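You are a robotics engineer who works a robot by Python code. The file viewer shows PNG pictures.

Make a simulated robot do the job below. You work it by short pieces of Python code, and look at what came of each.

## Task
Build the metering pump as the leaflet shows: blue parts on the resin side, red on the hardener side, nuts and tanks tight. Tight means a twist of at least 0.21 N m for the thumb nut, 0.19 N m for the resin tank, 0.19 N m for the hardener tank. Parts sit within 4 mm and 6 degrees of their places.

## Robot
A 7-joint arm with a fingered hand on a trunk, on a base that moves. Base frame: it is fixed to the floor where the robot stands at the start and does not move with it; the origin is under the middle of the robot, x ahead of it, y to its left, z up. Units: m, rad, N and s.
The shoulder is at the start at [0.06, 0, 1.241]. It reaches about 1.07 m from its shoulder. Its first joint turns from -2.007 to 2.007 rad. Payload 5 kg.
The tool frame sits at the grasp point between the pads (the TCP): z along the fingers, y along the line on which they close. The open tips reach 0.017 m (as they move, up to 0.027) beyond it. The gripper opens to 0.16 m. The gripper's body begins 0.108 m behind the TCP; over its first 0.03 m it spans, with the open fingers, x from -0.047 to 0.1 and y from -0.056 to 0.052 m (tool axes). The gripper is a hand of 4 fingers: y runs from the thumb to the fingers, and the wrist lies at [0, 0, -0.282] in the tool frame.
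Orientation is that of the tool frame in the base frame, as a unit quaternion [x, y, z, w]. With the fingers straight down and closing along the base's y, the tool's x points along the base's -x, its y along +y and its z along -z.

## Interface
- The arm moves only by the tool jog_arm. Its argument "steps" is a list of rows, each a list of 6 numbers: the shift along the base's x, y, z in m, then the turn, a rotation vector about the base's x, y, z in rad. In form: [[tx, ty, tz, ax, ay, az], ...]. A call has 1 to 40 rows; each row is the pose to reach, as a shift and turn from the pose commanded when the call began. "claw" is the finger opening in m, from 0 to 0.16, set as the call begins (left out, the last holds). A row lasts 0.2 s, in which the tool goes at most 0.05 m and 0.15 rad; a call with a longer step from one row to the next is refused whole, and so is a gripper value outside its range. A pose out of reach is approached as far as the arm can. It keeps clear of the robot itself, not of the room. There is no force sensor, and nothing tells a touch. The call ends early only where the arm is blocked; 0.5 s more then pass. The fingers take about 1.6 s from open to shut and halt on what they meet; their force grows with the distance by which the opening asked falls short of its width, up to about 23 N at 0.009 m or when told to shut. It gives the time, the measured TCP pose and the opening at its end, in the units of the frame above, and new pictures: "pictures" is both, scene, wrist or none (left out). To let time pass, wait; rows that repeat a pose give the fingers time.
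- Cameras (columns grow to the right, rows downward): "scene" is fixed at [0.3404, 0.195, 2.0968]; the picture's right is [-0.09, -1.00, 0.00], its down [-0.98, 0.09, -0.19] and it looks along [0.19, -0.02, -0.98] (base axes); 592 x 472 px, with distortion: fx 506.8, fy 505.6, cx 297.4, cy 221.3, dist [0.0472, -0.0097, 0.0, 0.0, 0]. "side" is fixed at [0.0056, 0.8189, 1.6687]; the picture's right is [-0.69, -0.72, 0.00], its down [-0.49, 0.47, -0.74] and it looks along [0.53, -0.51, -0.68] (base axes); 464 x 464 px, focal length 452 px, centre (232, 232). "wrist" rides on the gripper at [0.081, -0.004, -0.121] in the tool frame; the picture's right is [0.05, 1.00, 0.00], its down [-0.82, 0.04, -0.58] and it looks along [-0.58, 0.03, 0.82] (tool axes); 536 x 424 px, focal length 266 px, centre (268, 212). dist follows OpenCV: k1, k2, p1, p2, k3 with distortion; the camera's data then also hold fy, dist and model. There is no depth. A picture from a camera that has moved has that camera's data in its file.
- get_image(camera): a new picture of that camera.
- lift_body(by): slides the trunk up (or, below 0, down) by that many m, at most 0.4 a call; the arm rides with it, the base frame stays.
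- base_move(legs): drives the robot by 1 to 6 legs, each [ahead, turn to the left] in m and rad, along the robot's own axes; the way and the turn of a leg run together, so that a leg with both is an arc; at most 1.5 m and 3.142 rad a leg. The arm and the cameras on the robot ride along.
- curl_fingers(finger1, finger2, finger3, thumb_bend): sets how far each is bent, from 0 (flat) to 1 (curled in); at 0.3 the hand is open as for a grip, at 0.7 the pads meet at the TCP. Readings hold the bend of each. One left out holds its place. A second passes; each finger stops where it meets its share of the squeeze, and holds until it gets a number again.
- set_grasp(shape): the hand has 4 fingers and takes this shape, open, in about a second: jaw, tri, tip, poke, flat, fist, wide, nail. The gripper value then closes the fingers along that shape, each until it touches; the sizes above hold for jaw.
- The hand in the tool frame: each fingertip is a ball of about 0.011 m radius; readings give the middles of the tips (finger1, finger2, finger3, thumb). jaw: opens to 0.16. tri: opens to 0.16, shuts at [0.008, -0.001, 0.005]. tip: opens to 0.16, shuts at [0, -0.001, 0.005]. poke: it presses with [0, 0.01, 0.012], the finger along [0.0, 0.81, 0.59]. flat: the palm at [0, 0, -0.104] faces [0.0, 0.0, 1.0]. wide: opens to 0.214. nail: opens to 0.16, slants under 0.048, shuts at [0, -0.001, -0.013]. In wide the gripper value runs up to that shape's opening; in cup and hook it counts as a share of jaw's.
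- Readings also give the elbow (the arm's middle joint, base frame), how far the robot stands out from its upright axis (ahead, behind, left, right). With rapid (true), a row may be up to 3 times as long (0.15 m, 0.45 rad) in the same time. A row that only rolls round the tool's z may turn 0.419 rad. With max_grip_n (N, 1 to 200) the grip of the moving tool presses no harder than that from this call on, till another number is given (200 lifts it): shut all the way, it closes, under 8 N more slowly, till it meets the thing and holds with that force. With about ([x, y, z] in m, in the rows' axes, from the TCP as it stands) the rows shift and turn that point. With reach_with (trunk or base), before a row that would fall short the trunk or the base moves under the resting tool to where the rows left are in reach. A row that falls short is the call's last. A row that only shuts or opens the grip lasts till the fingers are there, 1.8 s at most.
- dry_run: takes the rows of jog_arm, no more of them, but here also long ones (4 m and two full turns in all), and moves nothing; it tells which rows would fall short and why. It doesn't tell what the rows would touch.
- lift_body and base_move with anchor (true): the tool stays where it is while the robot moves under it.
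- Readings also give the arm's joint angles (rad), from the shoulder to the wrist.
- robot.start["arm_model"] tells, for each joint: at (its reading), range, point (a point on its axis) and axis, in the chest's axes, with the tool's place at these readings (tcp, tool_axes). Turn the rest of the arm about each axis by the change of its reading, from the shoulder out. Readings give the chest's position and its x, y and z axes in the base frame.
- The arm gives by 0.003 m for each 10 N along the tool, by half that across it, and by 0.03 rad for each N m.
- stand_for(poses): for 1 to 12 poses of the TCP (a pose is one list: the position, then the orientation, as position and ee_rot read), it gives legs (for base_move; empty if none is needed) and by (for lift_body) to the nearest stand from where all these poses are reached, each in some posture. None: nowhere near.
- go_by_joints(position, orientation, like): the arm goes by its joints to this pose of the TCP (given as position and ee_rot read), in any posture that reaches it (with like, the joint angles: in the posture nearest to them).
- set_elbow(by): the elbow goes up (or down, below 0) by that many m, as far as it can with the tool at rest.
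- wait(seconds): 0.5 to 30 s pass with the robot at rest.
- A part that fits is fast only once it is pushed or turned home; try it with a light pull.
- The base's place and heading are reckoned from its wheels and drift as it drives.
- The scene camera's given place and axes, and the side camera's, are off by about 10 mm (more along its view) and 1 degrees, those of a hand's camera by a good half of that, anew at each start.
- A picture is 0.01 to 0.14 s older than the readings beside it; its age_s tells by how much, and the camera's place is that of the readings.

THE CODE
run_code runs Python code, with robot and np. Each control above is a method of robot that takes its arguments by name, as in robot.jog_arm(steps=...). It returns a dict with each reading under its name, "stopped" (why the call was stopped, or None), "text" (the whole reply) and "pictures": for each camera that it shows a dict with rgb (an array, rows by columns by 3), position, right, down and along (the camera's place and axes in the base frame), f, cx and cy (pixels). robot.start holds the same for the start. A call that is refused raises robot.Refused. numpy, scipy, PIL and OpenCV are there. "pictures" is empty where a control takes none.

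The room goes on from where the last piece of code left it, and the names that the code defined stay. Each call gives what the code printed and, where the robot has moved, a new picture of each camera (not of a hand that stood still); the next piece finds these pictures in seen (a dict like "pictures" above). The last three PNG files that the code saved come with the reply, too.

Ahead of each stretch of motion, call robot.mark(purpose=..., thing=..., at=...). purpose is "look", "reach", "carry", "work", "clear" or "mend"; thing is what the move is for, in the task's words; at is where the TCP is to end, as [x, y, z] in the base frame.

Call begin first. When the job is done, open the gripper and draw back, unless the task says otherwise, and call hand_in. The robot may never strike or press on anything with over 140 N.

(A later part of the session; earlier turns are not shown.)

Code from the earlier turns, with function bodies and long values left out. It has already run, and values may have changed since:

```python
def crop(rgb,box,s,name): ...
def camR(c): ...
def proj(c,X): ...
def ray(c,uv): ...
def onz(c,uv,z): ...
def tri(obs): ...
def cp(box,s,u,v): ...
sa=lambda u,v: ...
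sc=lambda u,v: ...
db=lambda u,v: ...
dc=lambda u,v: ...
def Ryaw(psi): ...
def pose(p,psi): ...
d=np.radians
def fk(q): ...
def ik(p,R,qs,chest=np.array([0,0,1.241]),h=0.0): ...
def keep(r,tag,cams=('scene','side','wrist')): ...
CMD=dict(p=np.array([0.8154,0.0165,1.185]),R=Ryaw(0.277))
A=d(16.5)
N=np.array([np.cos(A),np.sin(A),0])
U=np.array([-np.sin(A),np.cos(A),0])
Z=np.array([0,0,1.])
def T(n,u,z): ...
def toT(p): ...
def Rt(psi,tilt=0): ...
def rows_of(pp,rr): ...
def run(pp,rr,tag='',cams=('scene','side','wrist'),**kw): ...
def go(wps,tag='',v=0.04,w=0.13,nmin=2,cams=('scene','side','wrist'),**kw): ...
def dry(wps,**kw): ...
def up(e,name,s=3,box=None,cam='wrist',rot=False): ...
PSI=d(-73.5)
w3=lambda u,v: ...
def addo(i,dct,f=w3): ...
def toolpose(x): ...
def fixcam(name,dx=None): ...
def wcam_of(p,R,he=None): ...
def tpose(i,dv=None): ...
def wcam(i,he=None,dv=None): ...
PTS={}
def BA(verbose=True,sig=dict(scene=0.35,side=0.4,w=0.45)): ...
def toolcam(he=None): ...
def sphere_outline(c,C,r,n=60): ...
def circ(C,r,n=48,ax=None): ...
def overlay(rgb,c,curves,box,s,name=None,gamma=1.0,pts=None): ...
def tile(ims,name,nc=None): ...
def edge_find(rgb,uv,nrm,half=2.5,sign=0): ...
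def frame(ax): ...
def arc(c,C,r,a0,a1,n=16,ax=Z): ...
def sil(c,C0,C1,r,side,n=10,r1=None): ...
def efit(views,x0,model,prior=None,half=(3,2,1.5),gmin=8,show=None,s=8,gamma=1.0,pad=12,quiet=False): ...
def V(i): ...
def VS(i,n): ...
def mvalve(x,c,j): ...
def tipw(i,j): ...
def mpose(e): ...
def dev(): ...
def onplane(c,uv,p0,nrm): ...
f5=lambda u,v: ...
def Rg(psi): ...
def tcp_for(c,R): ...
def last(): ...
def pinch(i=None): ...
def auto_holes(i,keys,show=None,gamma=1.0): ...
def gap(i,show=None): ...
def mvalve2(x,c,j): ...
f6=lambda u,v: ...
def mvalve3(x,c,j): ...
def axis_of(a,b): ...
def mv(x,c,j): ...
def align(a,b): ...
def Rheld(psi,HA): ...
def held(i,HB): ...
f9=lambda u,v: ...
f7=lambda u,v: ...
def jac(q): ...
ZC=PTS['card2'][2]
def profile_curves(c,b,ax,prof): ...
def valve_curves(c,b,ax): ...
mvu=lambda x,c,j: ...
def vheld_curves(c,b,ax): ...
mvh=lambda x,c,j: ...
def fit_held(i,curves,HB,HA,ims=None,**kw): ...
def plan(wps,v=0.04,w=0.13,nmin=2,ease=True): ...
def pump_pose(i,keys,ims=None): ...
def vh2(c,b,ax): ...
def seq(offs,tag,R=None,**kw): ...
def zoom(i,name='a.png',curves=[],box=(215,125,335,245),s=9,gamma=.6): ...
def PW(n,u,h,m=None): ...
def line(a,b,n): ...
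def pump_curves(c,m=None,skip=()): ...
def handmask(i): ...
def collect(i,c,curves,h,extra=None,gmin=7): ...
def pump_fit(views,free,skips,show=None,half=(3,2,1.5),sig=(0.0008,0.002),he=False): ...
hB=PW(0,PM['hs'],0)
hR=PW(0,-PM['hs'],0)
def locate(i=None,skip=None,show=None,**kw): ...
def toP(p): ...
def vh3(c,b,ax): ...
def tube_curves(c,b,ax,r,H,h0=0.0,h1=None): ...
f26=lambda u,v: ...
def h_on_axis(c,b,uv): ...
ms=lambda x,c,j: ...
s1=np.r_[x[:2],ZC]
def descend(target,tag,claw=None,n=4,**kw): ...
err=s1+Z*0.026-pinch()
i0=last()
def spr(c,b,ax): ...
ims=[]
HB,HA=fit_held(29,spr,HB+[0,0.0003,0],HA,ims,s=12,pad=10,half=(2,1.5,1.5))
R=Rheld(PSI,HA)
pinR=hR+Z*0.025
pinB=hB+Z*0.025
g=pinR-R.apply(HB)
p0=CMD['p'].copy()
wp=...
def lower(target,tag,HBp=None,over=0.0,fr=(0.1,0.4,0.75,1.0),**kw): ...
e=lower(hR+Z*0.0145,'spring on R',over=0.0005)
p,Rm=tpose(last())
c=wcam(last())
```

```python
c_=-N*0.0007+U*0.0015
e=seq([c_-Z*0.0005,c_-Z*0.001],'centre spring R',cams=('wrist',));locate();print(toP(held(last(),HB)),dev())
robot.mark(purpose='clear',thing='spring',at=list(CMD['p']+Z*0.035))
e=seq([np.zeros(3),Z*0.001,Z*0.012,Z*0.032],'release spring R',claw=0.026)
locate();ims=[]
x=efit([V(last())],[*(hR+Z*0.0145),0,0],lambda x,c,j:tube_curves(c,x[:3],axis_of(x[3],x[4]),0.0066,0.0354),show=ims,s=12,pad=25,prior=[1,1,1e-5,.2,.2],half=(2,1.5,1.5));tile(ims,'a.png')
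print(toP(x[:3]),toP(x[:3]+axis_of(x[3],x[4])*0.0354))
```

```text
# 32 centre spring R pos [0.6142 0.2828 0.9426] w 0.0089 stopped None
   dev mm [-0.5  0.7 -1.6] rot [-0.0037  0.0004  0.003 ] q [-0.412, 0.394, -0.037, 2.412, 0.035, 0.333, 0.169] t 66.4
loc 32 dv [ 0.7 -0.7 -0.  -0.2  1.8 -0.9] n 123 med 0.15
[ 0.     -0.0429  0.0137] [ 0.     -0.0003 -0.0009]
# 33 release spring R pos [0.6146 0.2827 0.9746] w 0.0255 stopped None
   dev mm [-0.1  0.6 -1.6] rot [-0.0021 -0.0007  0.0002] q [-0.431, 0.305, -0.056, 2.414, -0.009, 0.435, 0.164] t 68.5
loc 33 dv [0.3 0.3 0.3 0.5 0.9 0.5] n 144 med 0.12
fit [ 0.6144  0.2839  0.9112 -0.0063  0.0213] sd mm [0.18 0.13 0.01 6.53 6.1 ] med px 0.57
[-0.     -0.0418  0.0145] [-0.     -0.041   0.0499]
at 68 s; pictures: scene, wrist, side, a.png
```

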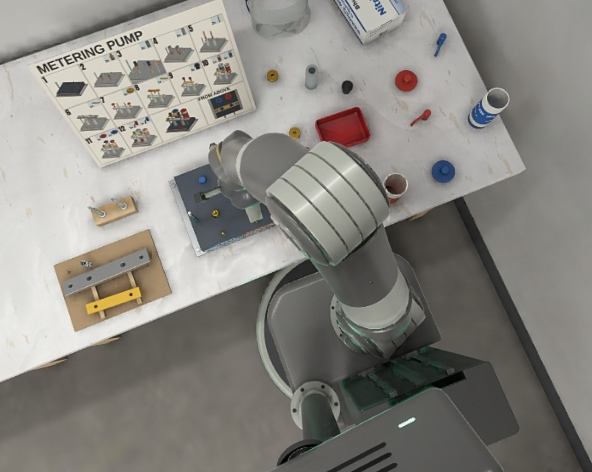

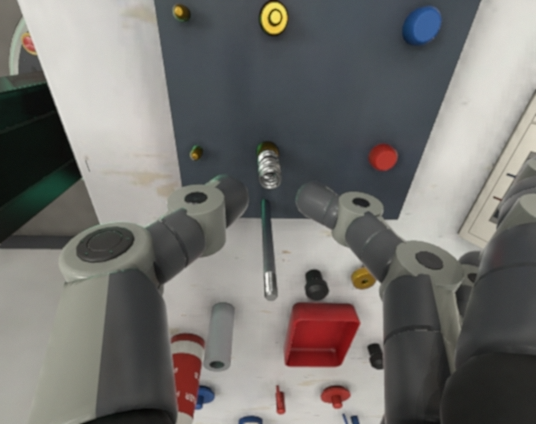

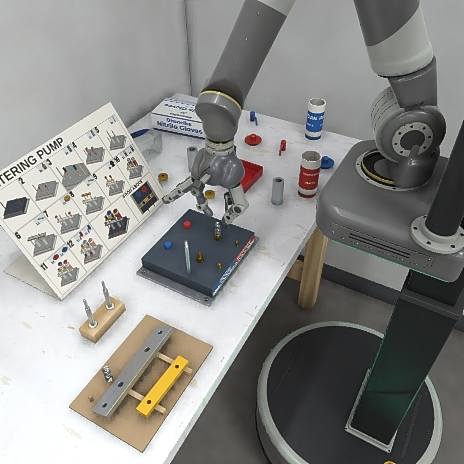

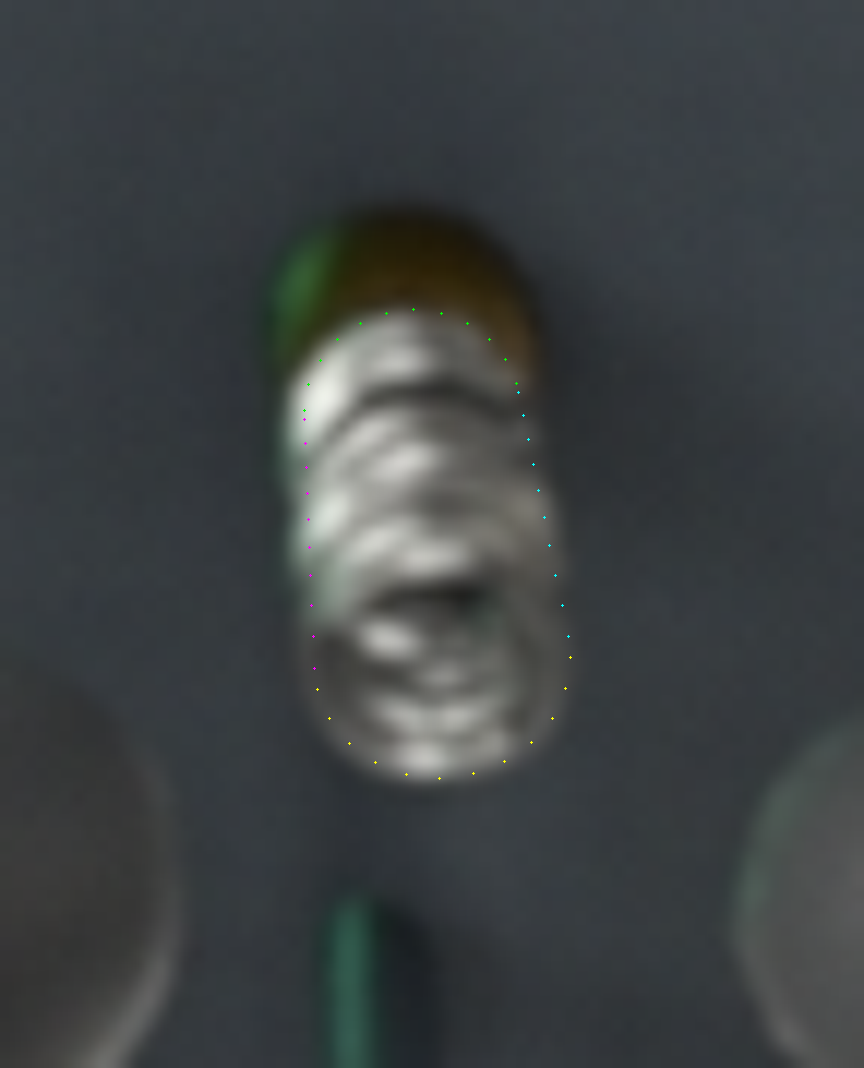

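```python
ims=[];ms2=lambda x,c,j:tube_curves(c,np.r_[x[:2],ZC],Z,0.0067,0.0354)
for i in(26,27,29):
    x=efit([V(i)],[0.4995,0.6805],ms2,show=ims,s=8,half=(3,2,1.5));print(toT(np.r_[x,ZC]))
x=efit([V(26),V(27),V(29),V(19)],x,ms2,half=(2,1.5));s2=np.r_[x,ZC];tile(ims,'b.png')
D0=np.array([-0.0006,0.0003,-0.0007])
def settle(): return 0.6*(dev()-D0)
def descend(target,tag,claw=None,fr=(0.2,0.55,0.85,1.0),**kw):
    dlt=np.array(target)-pinch()+settle();lat=dlt*[1,1,0]
    if claw is not None: kw['claw']=claw
    return seq([lat+Z*dlt[2]*f for f in fr],tag,**kw)
def lower(target,tag,HBp=None,over=0.0,fr=(0.1,0.4,0.75,1.0),k=1.0,**kw):
    dlt=np.array(target)-held(last(),HB if HBp is None else HBp)+k*settle();lat=dlt*[1,1,0]
    return seq([lat+Z*(dlt[2]-over)*f for f in fr],tag,**kw)
R=Rg(A+d(8));g=tcp_for(s2+Z*0.026,R)-D0
robot.mark(purpose='reach',thing='spring',at=list(g))
p0=CMD['p'].copy()
wp=[(p0+Z*0.04,None),(T(0.668,0.20,1.045),Rg(d(-55))),(T(0.668,0.40,1.02),Rg(d(5))),(g+Z*0.07,R),(g+Z*0.026,R)]
e=go(wp,'over s2',claw=0.024)
print(toT(pinch()-s2),dev())
ims=[];x=efit([V(last())],s2[:2],ms2,show=ims,s=10,pad=25,half=(3,2,1.5));print(toT(np.r_[x,ZC]-s2));tile(ims,'a.png')
```

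```text
fit [0.499 0.68 ] sd mm [0.16 0.08] med px 0.47
[0.6716 0.5102 0.8613]
fit [0.499  0.6803] sd mm [0.1  0.07] med px 0.31
[0.6717 0.5106 0.8613]
fit [0.4992 0.6802] sd mm [0.11 0.08] med px 0.64
[0.6718 0.5104 0.8613]
fit [0.4992 0.6803] sd mm [0.08 0.05] med px 0.63
# 34 over s2 pos [0.5007 0.6804 0.9196] w 0.0235 stopped None
   dev mm [ 0.9  0.5 -1.6] rot [-0.001   0.002  -0.0021] q [-0.808, 0.932, 0.302, 1.438, -0.529, 0.904, -0.766] t 72.7
[ 0.0025 -0.0005  0.052 ] [ 0.002   0.0006 -0.0007]
fit [0.4999 0.6796] sd mm [0.12 0.13] med px 0.49
[ 0.0005 -0.0008  0.    ]
at 73 s; pictures: scene, wrist, side, b.png, a.png
```

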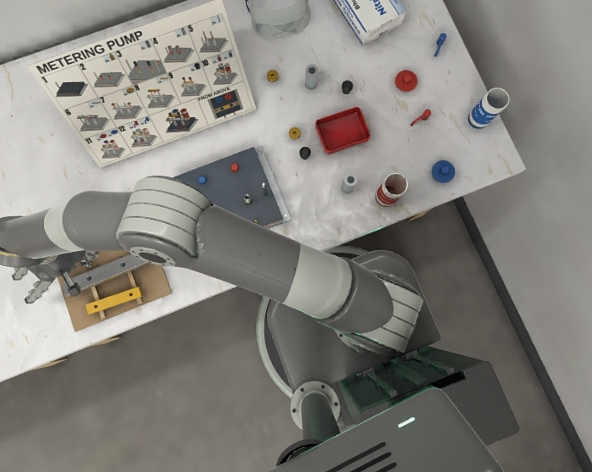

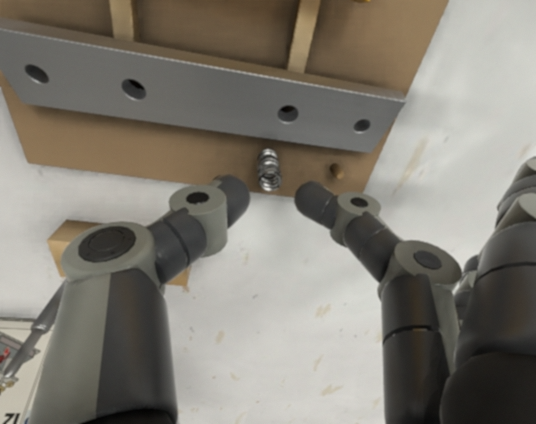

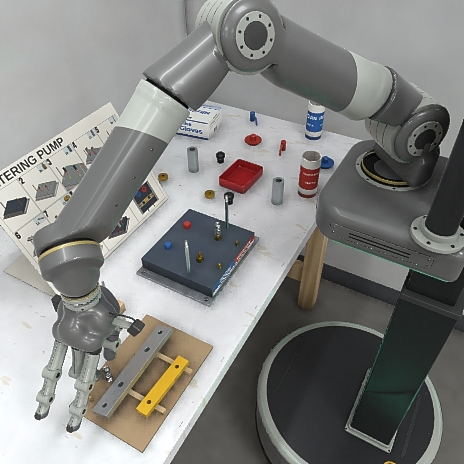

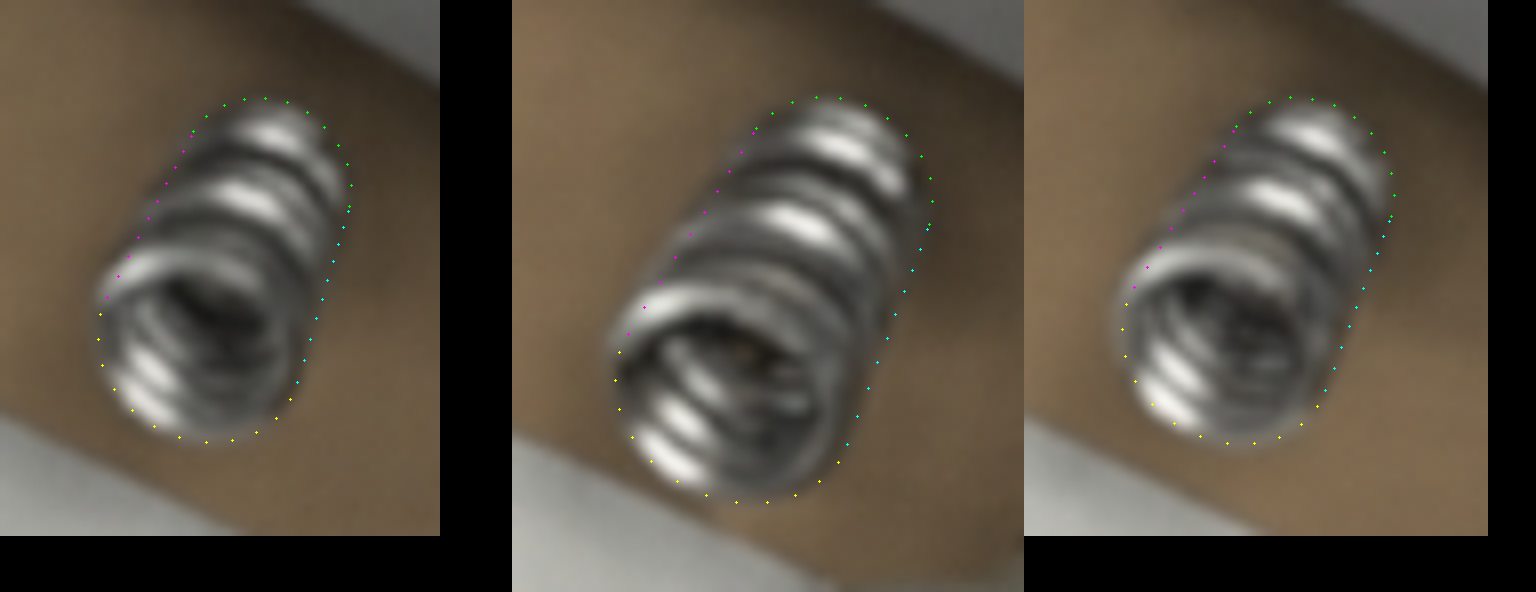

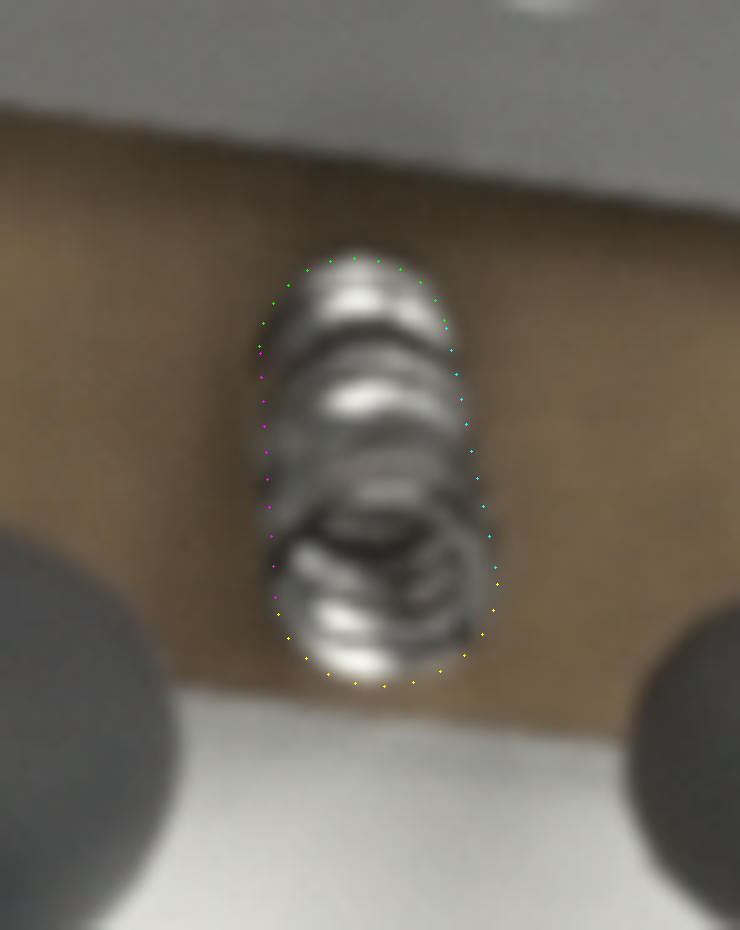

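```python
s2=np.r_[x,ZC]
e=descend(s2+Z*0.026,'at s2',claw=0.021,cams=('wrist',))
ims=[];x=efit([V(last())],s2[:2],ms2,show=ims,s=8,pad=25,half=(2,1.5));s2=np.r_[x,ZC]
err=s2+Z*0.026-pinch();print(toT(err),dev())
assert np.abs(err).max()<0.003
e=seq([err*[1,1,0.5]]*3,'grip s2',claw=0.0,max_grip_n=7,cams=('wrist',));i0=last()
print(toT(pinch()-s2),e['r']['width'])
assert 0.007<e['r']['width']<0.0135
robot.mark(purpose='carry',thing='spring',at=list(hB+Z*0.045))
e=seq([Z*0.003,Z*0.012,Z*0.03],'lift s2')
p,Rm=tpose(i0);HB=Rm.inv().apply(s2-p);HA=Rm.inv().apply(Z);print(HB,HA)
def spr(c,b,ax): return [arc(c,b,0.0066,-70,70,12,ax),sil(c,b+ax*0.001,b+ax*0.012,.0069,1,8),sil(c,b+ax*0.001,b+ax*0.012,.0069,-1,8),arc(c,b+ax*0.0354,.0069,80,280,16,ax)]
HB,HA=fit_held(last(),spr,HB,HA,ims,s=12,pad=10,half=(2,1.5,1.5));print(HB,HA);tile(ims,'a.png')
```

```text
# 35 at s2 pos [0.4977 0.6812 0.8954] w 0.0207 stopped None
   dev mm [-1.8  2.1  0.2] rot [-0.001   0.002  -0.0002] q [-0.819, 0.972, 0.293, 1.431, -0.529, 0.862, -0.74] t 74.0
fit [0.4996 0.6797] sd mm [0.09 0.09] med px 0.32
[ 0.0017 -0.0014 -0.0011] [-0.0019  0.0014  0.0003]
# 36 grip s2 pos [0.5001 0.6824 0.8935] w 0.011 stopped None
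   dev mm [-1.4  4.2 -1.2] rot [-0.0006  0.0001 -0.0022] q [-0.815, 0.974, 0.293, 1.431, -0.529, 0.86, -0.744] t 75.1
[0.0008 0.0017 0.0259] 0.011
# 37 lift s2 pos [0.501  0.6779 0.9253] w 0.0087 stopped None
   dev mm [-0.5 -0.3  0.6] rot [-0.0006  0.0001 -0.0022] q [-0.805, 0.916, 0.305, 1.454, -0.527, 0.902, -0.763] t 76.2
[ 0.001  -0.0032  0.0329] [ 0.0015  0.0541 -0.9985]
fit [-0.0003 -0.0021  0.0329  0.0439  0.0622] sd mm [0.13 0.14 0.01 5.73 5.36] med px 0.21
[-0.0003 -0.0021  0.0329] [ 0.0438  0.0621 -0.9971]
at 76 s; pictures: scene, wrist, side, a.png
```

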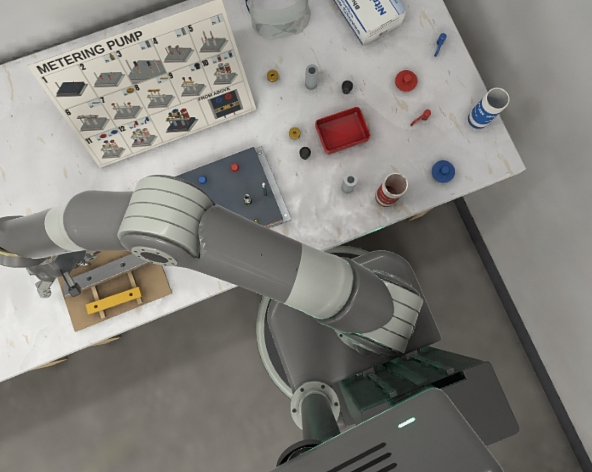

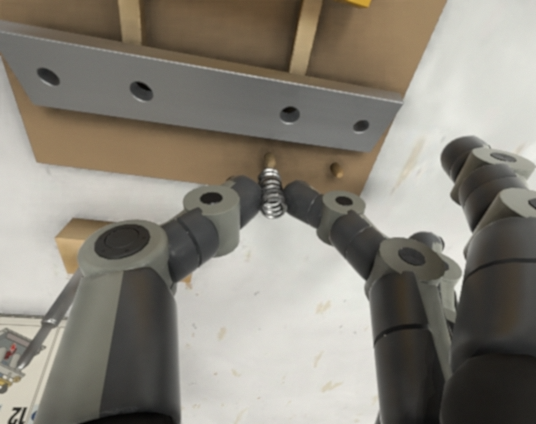

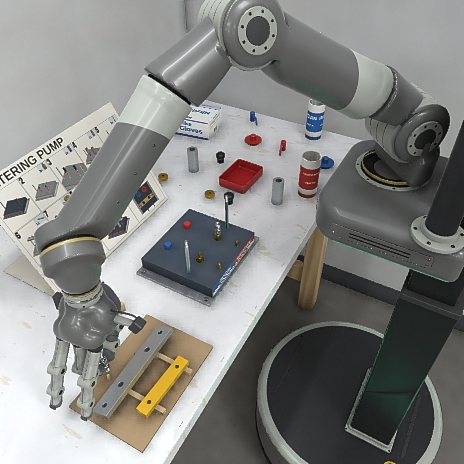

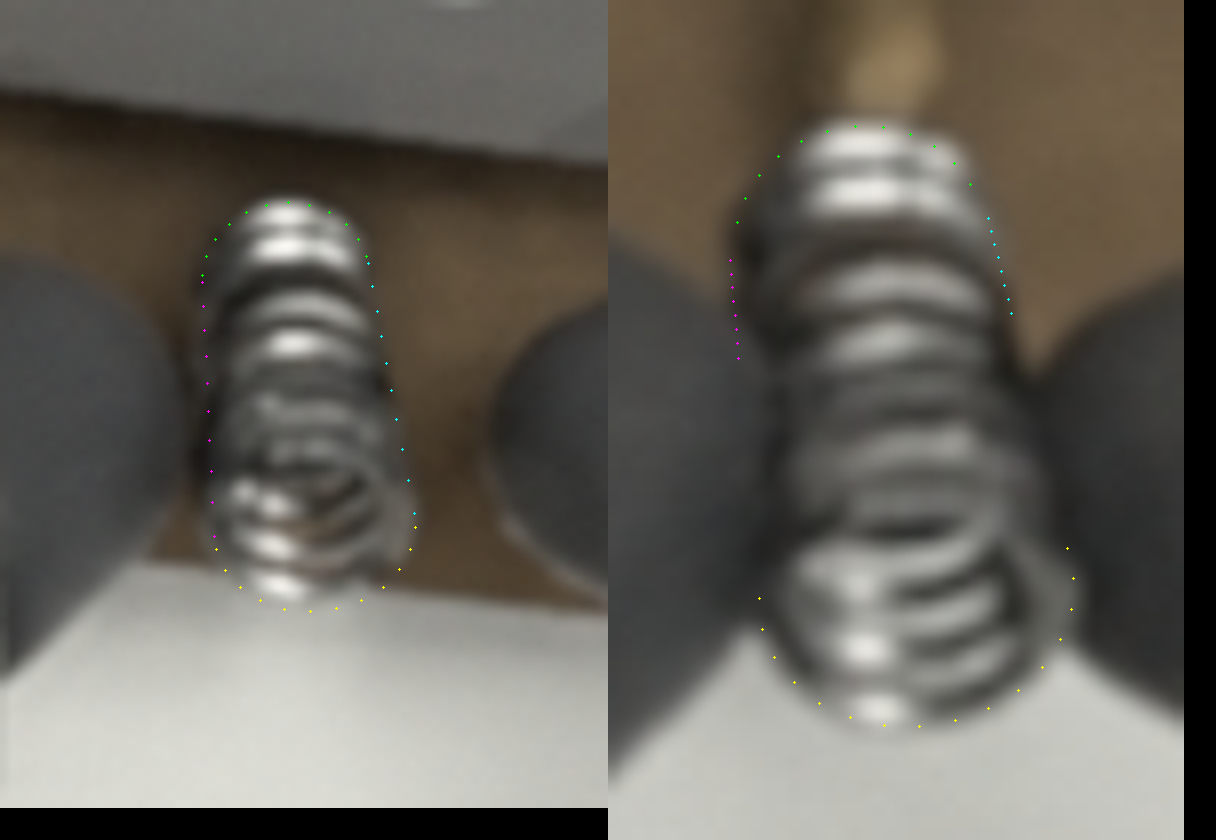

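```python
HA=frame([0.015,0.06,-1]);HB=np.array([0.0,-0.002,0.0329])
R=Rheld(d(-60),HA);g=pinB-R.apply(HB)-D0
p0=CMD['p'].copy()
wp=[(p0+Z*0.03,None),(T(0.668,0.38,1.04),Rheld(d(-10),HA)),(g+Z*0.098+U*0.04,R),(g+Z*0.06,R),(g+Z*0.007,R)]
e=go(wp,'spring over B')
locate();p,Rm=tpose(last());print(toP(held(last(),HB)),toP(pinB),e['r']['width'],dev())
c=wcam(last());zoom(last(),'a.png',spr(c,held(last(),HB),Rm.apply(HA))+[circ(hB,0.0085),circ(pinB,0.003,12)],box=(230,125,315,230),s=11,gamma=.8)
```

```text
# 38 spring over B pos [0.5903 0.3642 0.9629] w 0.0087 stopped None
   dev mm [-0.4  0.9  0.5] rot [-0.0024  0.0026 -0.    ] q [-0.593, 0.396, -0.002, 2.306, -0.126, 0.442, 0.248] t 80.0
loc 38 dv [ 0.   0.1 -0.3 -0.5  1.4  0.4] n 154 med 0.1
[0.0007 0.0418 0.0329] [0.    0.042 0.025] 0.0087 [0.0003 0.0004 0.0002]
at 80 s; pictures: scene, wrist, side, a.png
```

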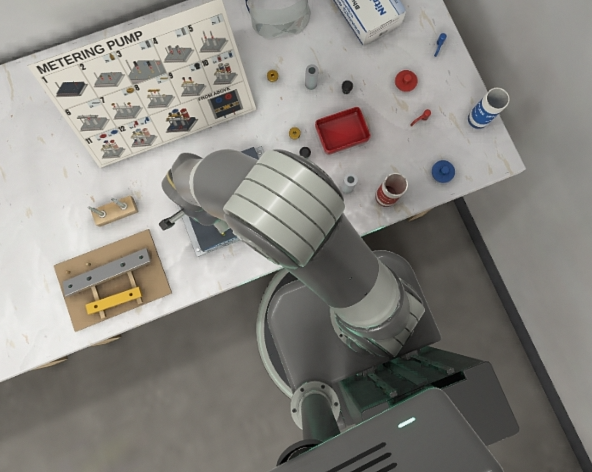

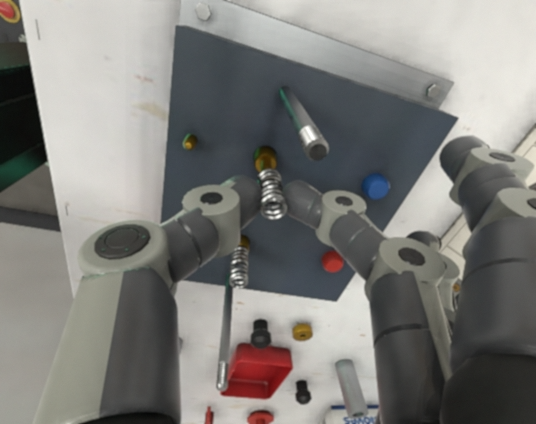

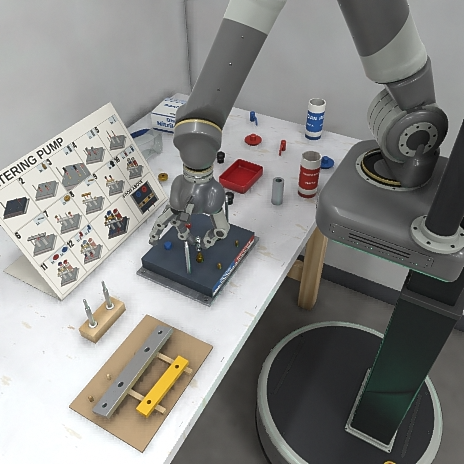

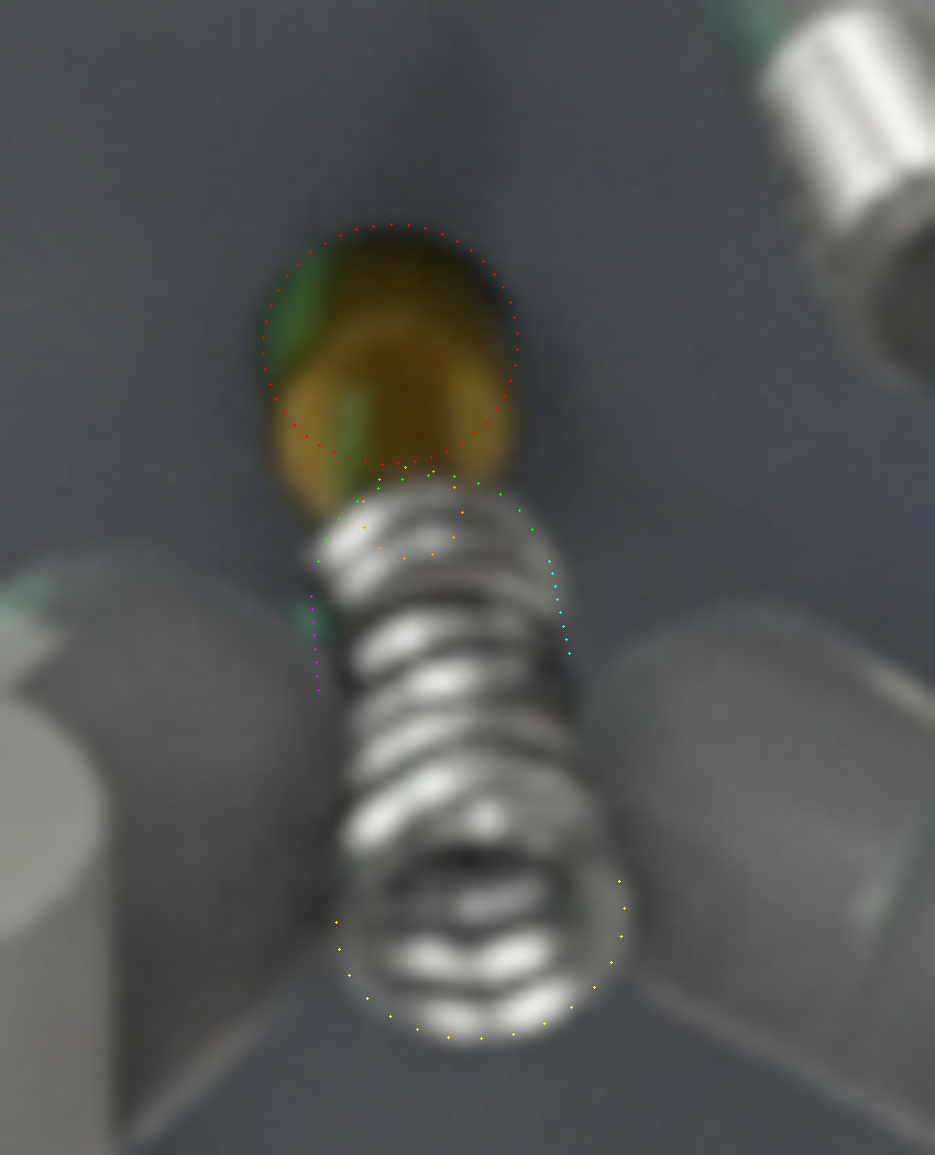

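```python
HB[1]+=0.0003
e=lower(hB+Z*0.0142-N*0.0002,'spring on B',over=0.0003,cams=('wrist',))
locate();p,Rm=tpose(last());o=toP(held(last(),HB));print(o,dev())
c=wcam(last());im1=zoom(last(),None,spr(c,held(last(),HB),Rm.apply(HA))+[circ(hB,0.0085)],box=(230,135,315,230),s=9,gamma=.8)
assert o[2]<0.0165 and abs(o[0])<0.0015 and abs(o[1]-0.042)<0.0015
robot.mark(purpose='clear',thing='spring',at=list(CMD['p']+Z*0.035))
e=seq([np.zeros(3),Z*0.001,Z*0.012,Z*0.032],'release spring B',claw=0.026)
locate();ims=[im1]
x=efit([V(last())],[*(hB+Z*0.0145),0,0],lambda x,c,j:tube_curves(c,x[:3],axis_of(x[3],x[4]),0.0069,0.035),show=ims,s=9,pad=25,prior=[1,1,1e-5,.2,.2],half=(2,1.5,1.5));tile(ims,'a.png')
print(toP(x[:3]),toP(x[:3]+axis_of(x[3],x[4])*0.0354))
```

```text
# 39 spring on B pos [0.5885 0.3634 0.944 ] w 0.0088 stopped None
   dev mm [-1.5  0.2  0.1] rot [-0.0024  0.0026 -0.    ] q [-0.597, 0.44, -0.002, 2.309, -0.112, 0.386, 0.267] t 81.3
loc 39 dv [ 0.6  0.1 -0.   0.2  1.   0.7] n 151 med 0.09
[-0.001   0.0422  0.0148] [-0.0011  0.0002  0.0006]
# 40 release spring B pos [0.5913 0.3636 0.9745] w 0.0271 stopped None
   dev mm [ 1.3  0.4 -1.4] rot [0.0003 0.0033 0.0001] q [-0.59, 0.363, 0.0, 2.304, -0.134, 0.478, 0.236] t 83.6
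loc 40 dv [ 0.   0.2  0.4  0.5  0.9 -0.1] n 178 med 0.12
fit [ 0.5892  0.3642  0.9112 -0.0244  0.0301] sd mm [0.14 0.13 0.01 5.39 5.74] med px 0.2
[-0.0005  0.0424  0.0145] [-0.001   0.0436  0.0499]
at 84 s; pictures: scene, wrist, side, a.png
```

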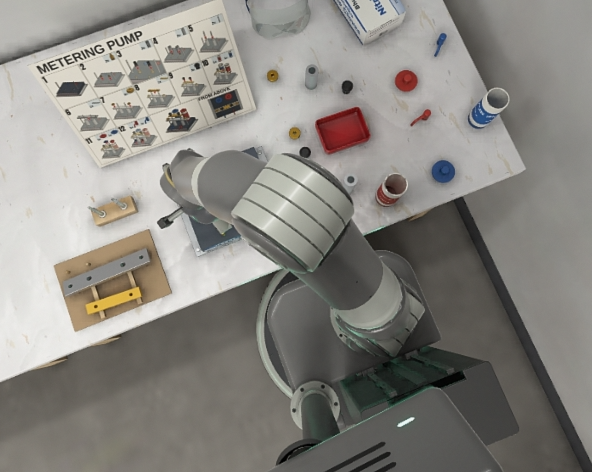

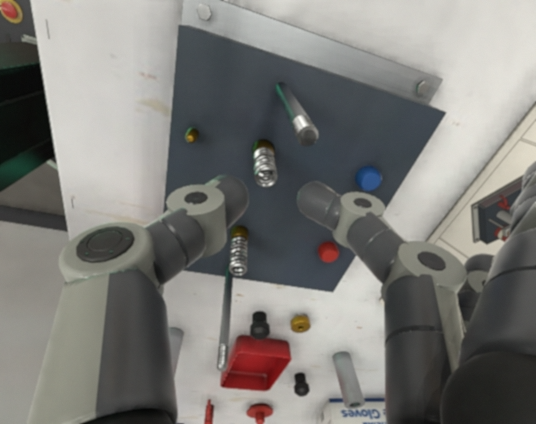

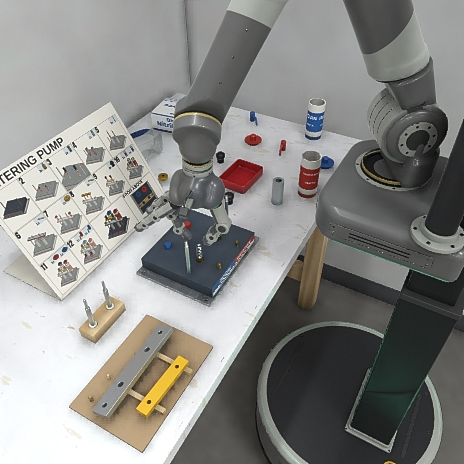

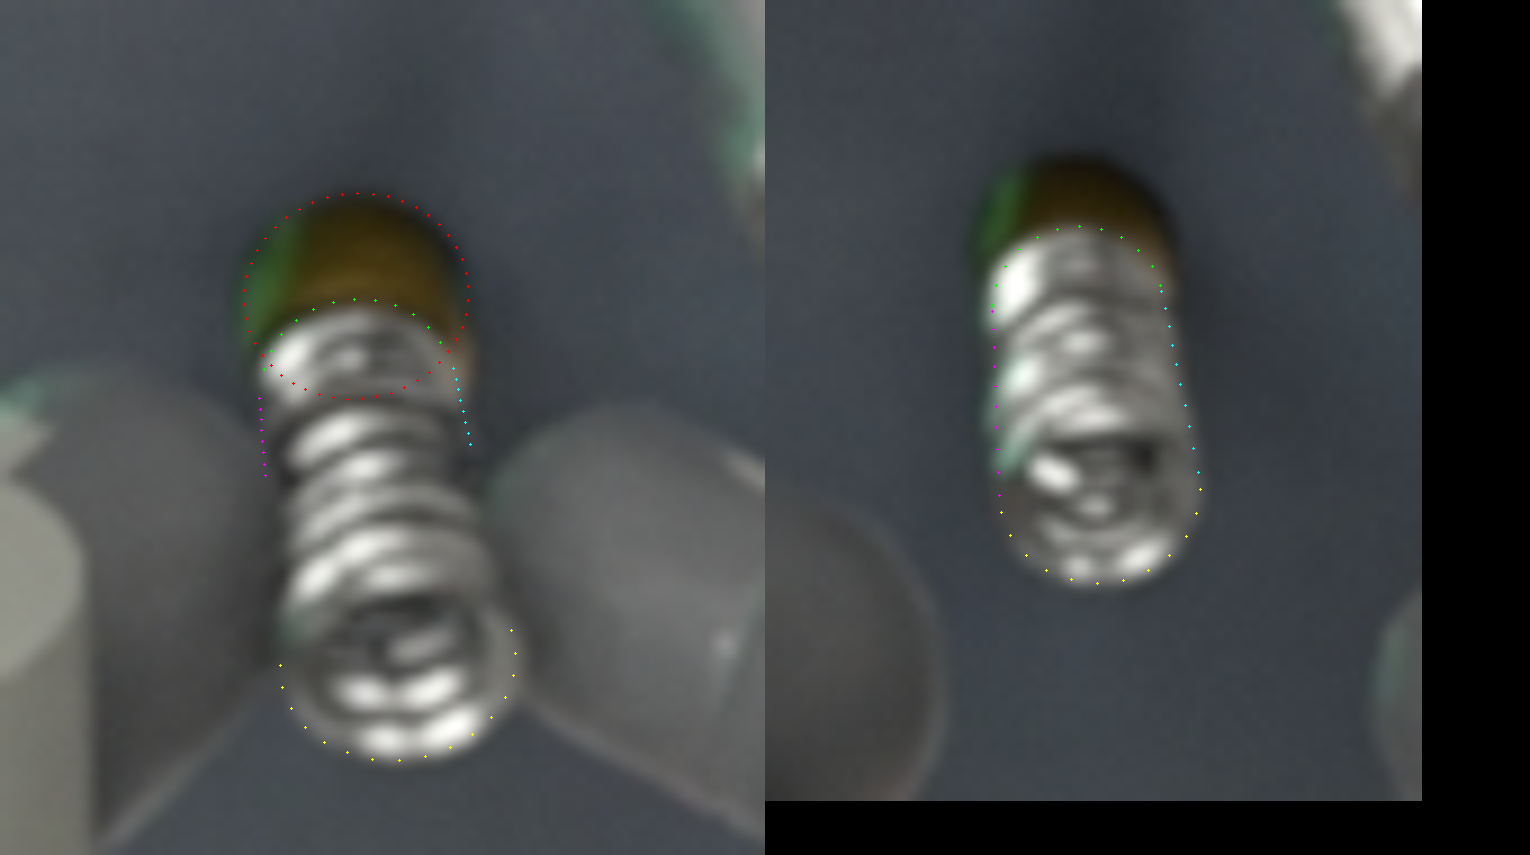

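```python
def barrel_curves(c,b,ax,r,H,ri):
    return [arc(c,b,r,-75,75,14,ax),sil(c,b+ax*0.004,b+ax*(H-0.004),r,1,12),sil(c,b+ax*0.004,b+ax*(H-0.004),r,-1,12),arc(c,b+ax*H,r,100,260,12,ax),arc(c,b+ax*H,ri,0,340,18,ax)]
mb=lambda x,c,j:barrel_curves(c,x[:3],Z,x[3],x[4],x[5])
ims=[]
x=efit([V(1),V(2),V(3),V(40),VS(0,'side'),VS(0,'scene')],[*PTS['cyl1'][:2],0.858,0.015,0.073,0.008],mb,show=ims,s=5,half=(3,2,1.5));c1=x.copy()
x=efit([V(33),V(30),V(25),VS(0,'side'),VS(0,'scene')],[*PTS['cyl2'][:2],*x[2:]],mb,show=ims,s=5,half=(3,2,1.5));c2=x.copy()
tile([i.resize((int(i.width*0.8),int(i.height*0.8))) for i in ims],'a.png',4)
```

```text
fit [0.9238 0.1013 0.8574 0.0159 0.0745 0.0082] sd mm [0.12 0.09 0.21 0.08 0.23 0.11] med px 0.25
fit [0.6386 0.0357 0.8583 0.0158 0.0747 0.0082] sd mm [0.06 0.2  0.18 0.06 0.14 0.08] med px 0.13
at 84 s; pictures: a.png
```

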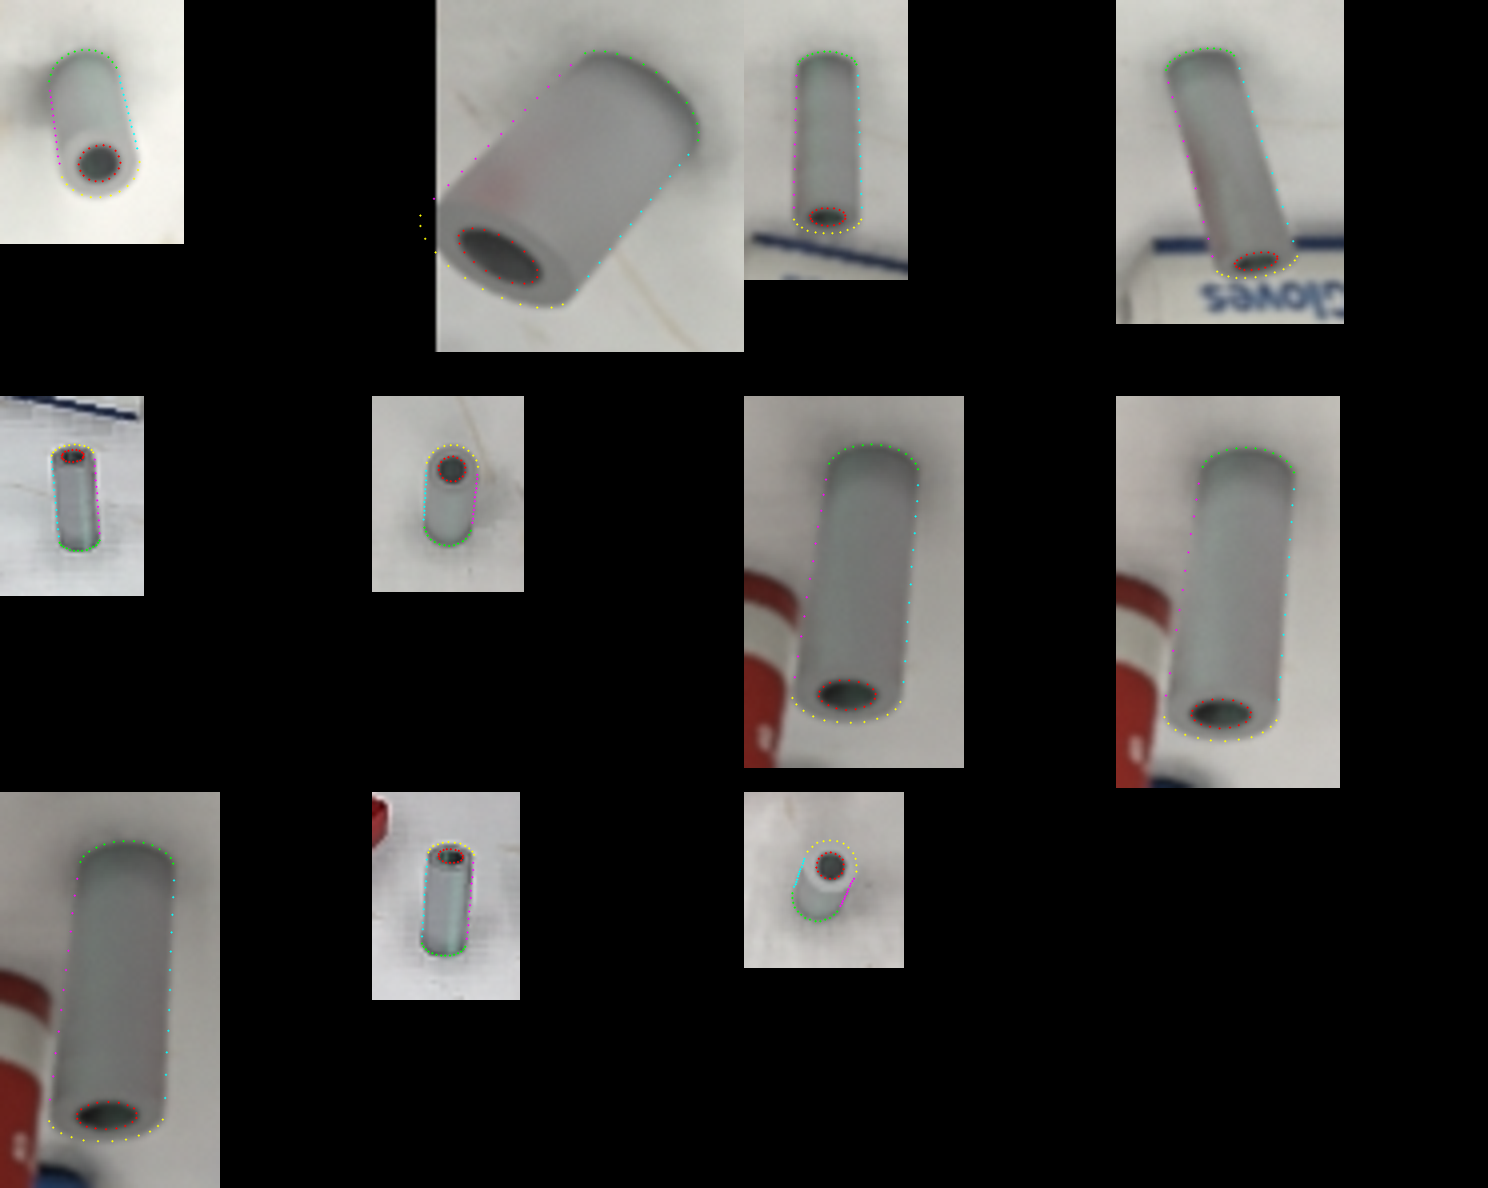

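```python
ZT=0.8578;b2=np.r_[c2[:2],ZT];b1=np.r_[c1[:2],ZT]
R=Rg(PSI);g=tcp_for(b2+Z*0.058,R)-D0
robot.mark(purpose='reach',thing='barrel',at=list(g))
p0=CMD['p'].copy()
wp=[(p0+Z*0.04,None),(T(0.665,0.10,1.045),R),(T(0.64,-0.08,1.02),R),(g+Z*0.075,R),(g+Z*0.04,R)]
dry(wp+[(g,R)])
e=go(wp,'over b2',claw=0.044)
print(toT(pinch()-b2),dev(),e['r']['fingertips'])
mb2=lambda x,c,j:barrel_curves(c,np.r_[x[:2],ZT],Z,x[2],x[3],x[4])
ims=[];x=efit([V(last())],[*b2[:2],0.016,0.0745,0.0084],mb2,show=ims,s=8,pad=25,half=(3,2,1.5),gmin=4);print(toT(np.r_[x[:2],ZT]-b2),gap(last()));tile(ims,'a.png')
```

```text
14 every row is in reach
fingertips at the last pose, as now bent (base frame): [[0.748, 0.1, 0.945], [0.661, 0.043, 0.918], [0.766, 0.043, 0.945], [0.614, 0.029, 0.918]]
# 41 over b2 pos [0.6406 0.0363 0.9637] w 0.0435 stopped None
   dev mm [ 1.5  1.  -0. ] rot [0.0021 0.0075 0.0047] q [0.051, 0.272, -0.318, 2.56, 0.283, 0.34, -0.806] t 86.8
[0.0018 0.0004 0.0987] [0.0011 0.0012 0.    ] [[0.0304, 0.1241, -0.0145], [0.0003, 0.0312, 0.006], [-0.0303, 0.1247, -0.0152], [0.0003, -0.0343, 0.0044]]
fit [0.6382 0.0351 0.016  0.0746 0.0087] sd mm [0.08 0.17 0.09 0.39 0.06] med px 0.12
[-0.0006 -0.0005  0.    ] [-0.0221  0.0215]
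at 87 s; pictures: scene, wrist, side, a.png
```

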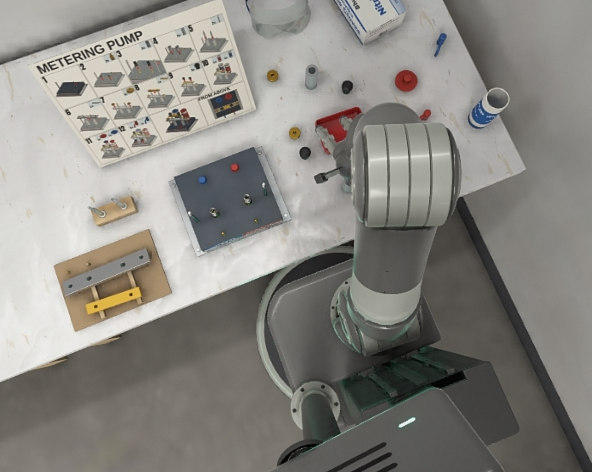

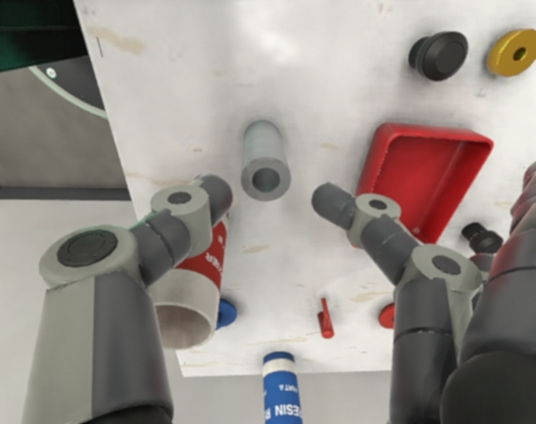

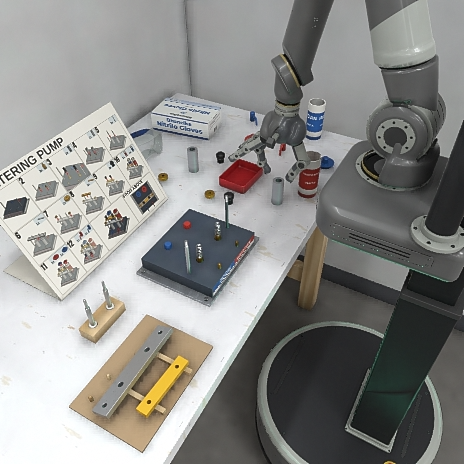

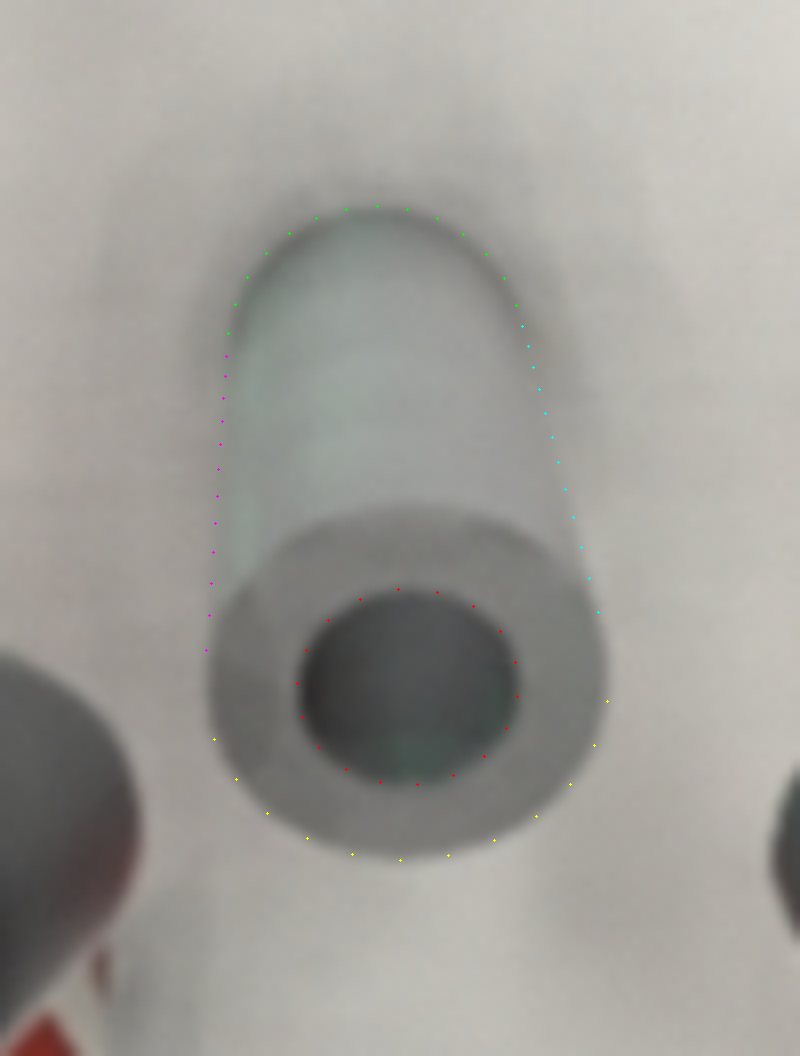

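```python
b2=np.r_[x[:2],ZT]
def bar(c,b,ax): return [arc(c,b,0.016,-70,70,14,ax),sil(c,b+ax*0.004,b+ax*0.035,0.016,1,8),sil(c,b+ax*0.004,b+ax*0.035,0.016,-1,8),arc(c,b+ax*0.0745,0.016,0,345,24,ax),arc(c,b+ax*0.0745,0.0087,0,340,18,ax)]
mbu=lambda x,c,j:bar(c,np.r_[x[:2],ZT],Z)
def pick_barrel(b):
    global HB,HA
    e=descend(b+Z*0.058,'at barrel',claw=0.040,cams=('wrist',))
    ims=[];x=efit([V(last())],b[:2],mbu,show=ims,s=6,pad=15,half=(3,2,1.5),gmin=4);b=np.r_[x,ZT]
    err=b+Z*0.058-pinch();print(toT(err),dev())
    assert np.abs(err).max()<0.0035
    e=seq([err*[1,1,0.5]]*3,'grip barrel',claw=0.0,max_grip_n=7,cams=('wrist',));i0=last()
    print(toT(pinch()-b),e['r']['width'])
    assert 0.026<e['r']['width']<0.034
    x=efit([V(i0)],[*b,0,0],lambda x,c,j:bar(c,x[:3],axis_of(x[3],x[4])),show=ims,s=6,pad=15,prior=[1,1,1e-5,.2,.2],half=(3,2,1.5),gmin=4)
    p,Rm=tpose(i0);HB=Rm.inv().apply(x[:3]-p);HA=Rm.inv().apply(axis_of(x[3],x[4]));print(HB,HA)
    robot.mark(purpose='carry',thing='barrel',at=list(DEST+Z*0.065))
    e=seq([np.zeros(3),Z*0.004,Z*0.014,Z*0.03],'lift barrel',max_grip_n=14)
    HB,HA=fit_held(last(),bar,HB,HA,ims,s=6,pad=15,half=(3,2,1.5),gmin=4);print(HB,HA,e['r']['width']);tile(ims,'a.png')
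DEST=hB;pick_barrel(b2)
```

```text
# 42 at barrel pos [0.6405 0.0364 0.9637] w 0.0378 stopped None
   dev mm [ 2.4  2.1 40.3] rot [0.0021 0.0075 0.0047] q [0.051, 0.272, -0.318, 2.56, 0.283, 0.34, -0.806] t 87.5
fit [0.6383 0.035 ] sd mm [0.05 0.05] med px 0.13
[-0.0023 -0.0011 -0.0408] [0.0021 0.0023 0.0404]
Traceback (most recent call last):
  File "code61", line 19, in <module>
    DEST=hB;pick_barrel(b2)
            ~~~~~~~~~~~^^^^
  File "code61", line 10, in pick_barrel
    assert np.abs(err).max()<0.0035
           ^^^^^^^^^^^^^^^^^^^^^^^^
AssertionError
at 87 s; pictures: scene, wrist, side
```

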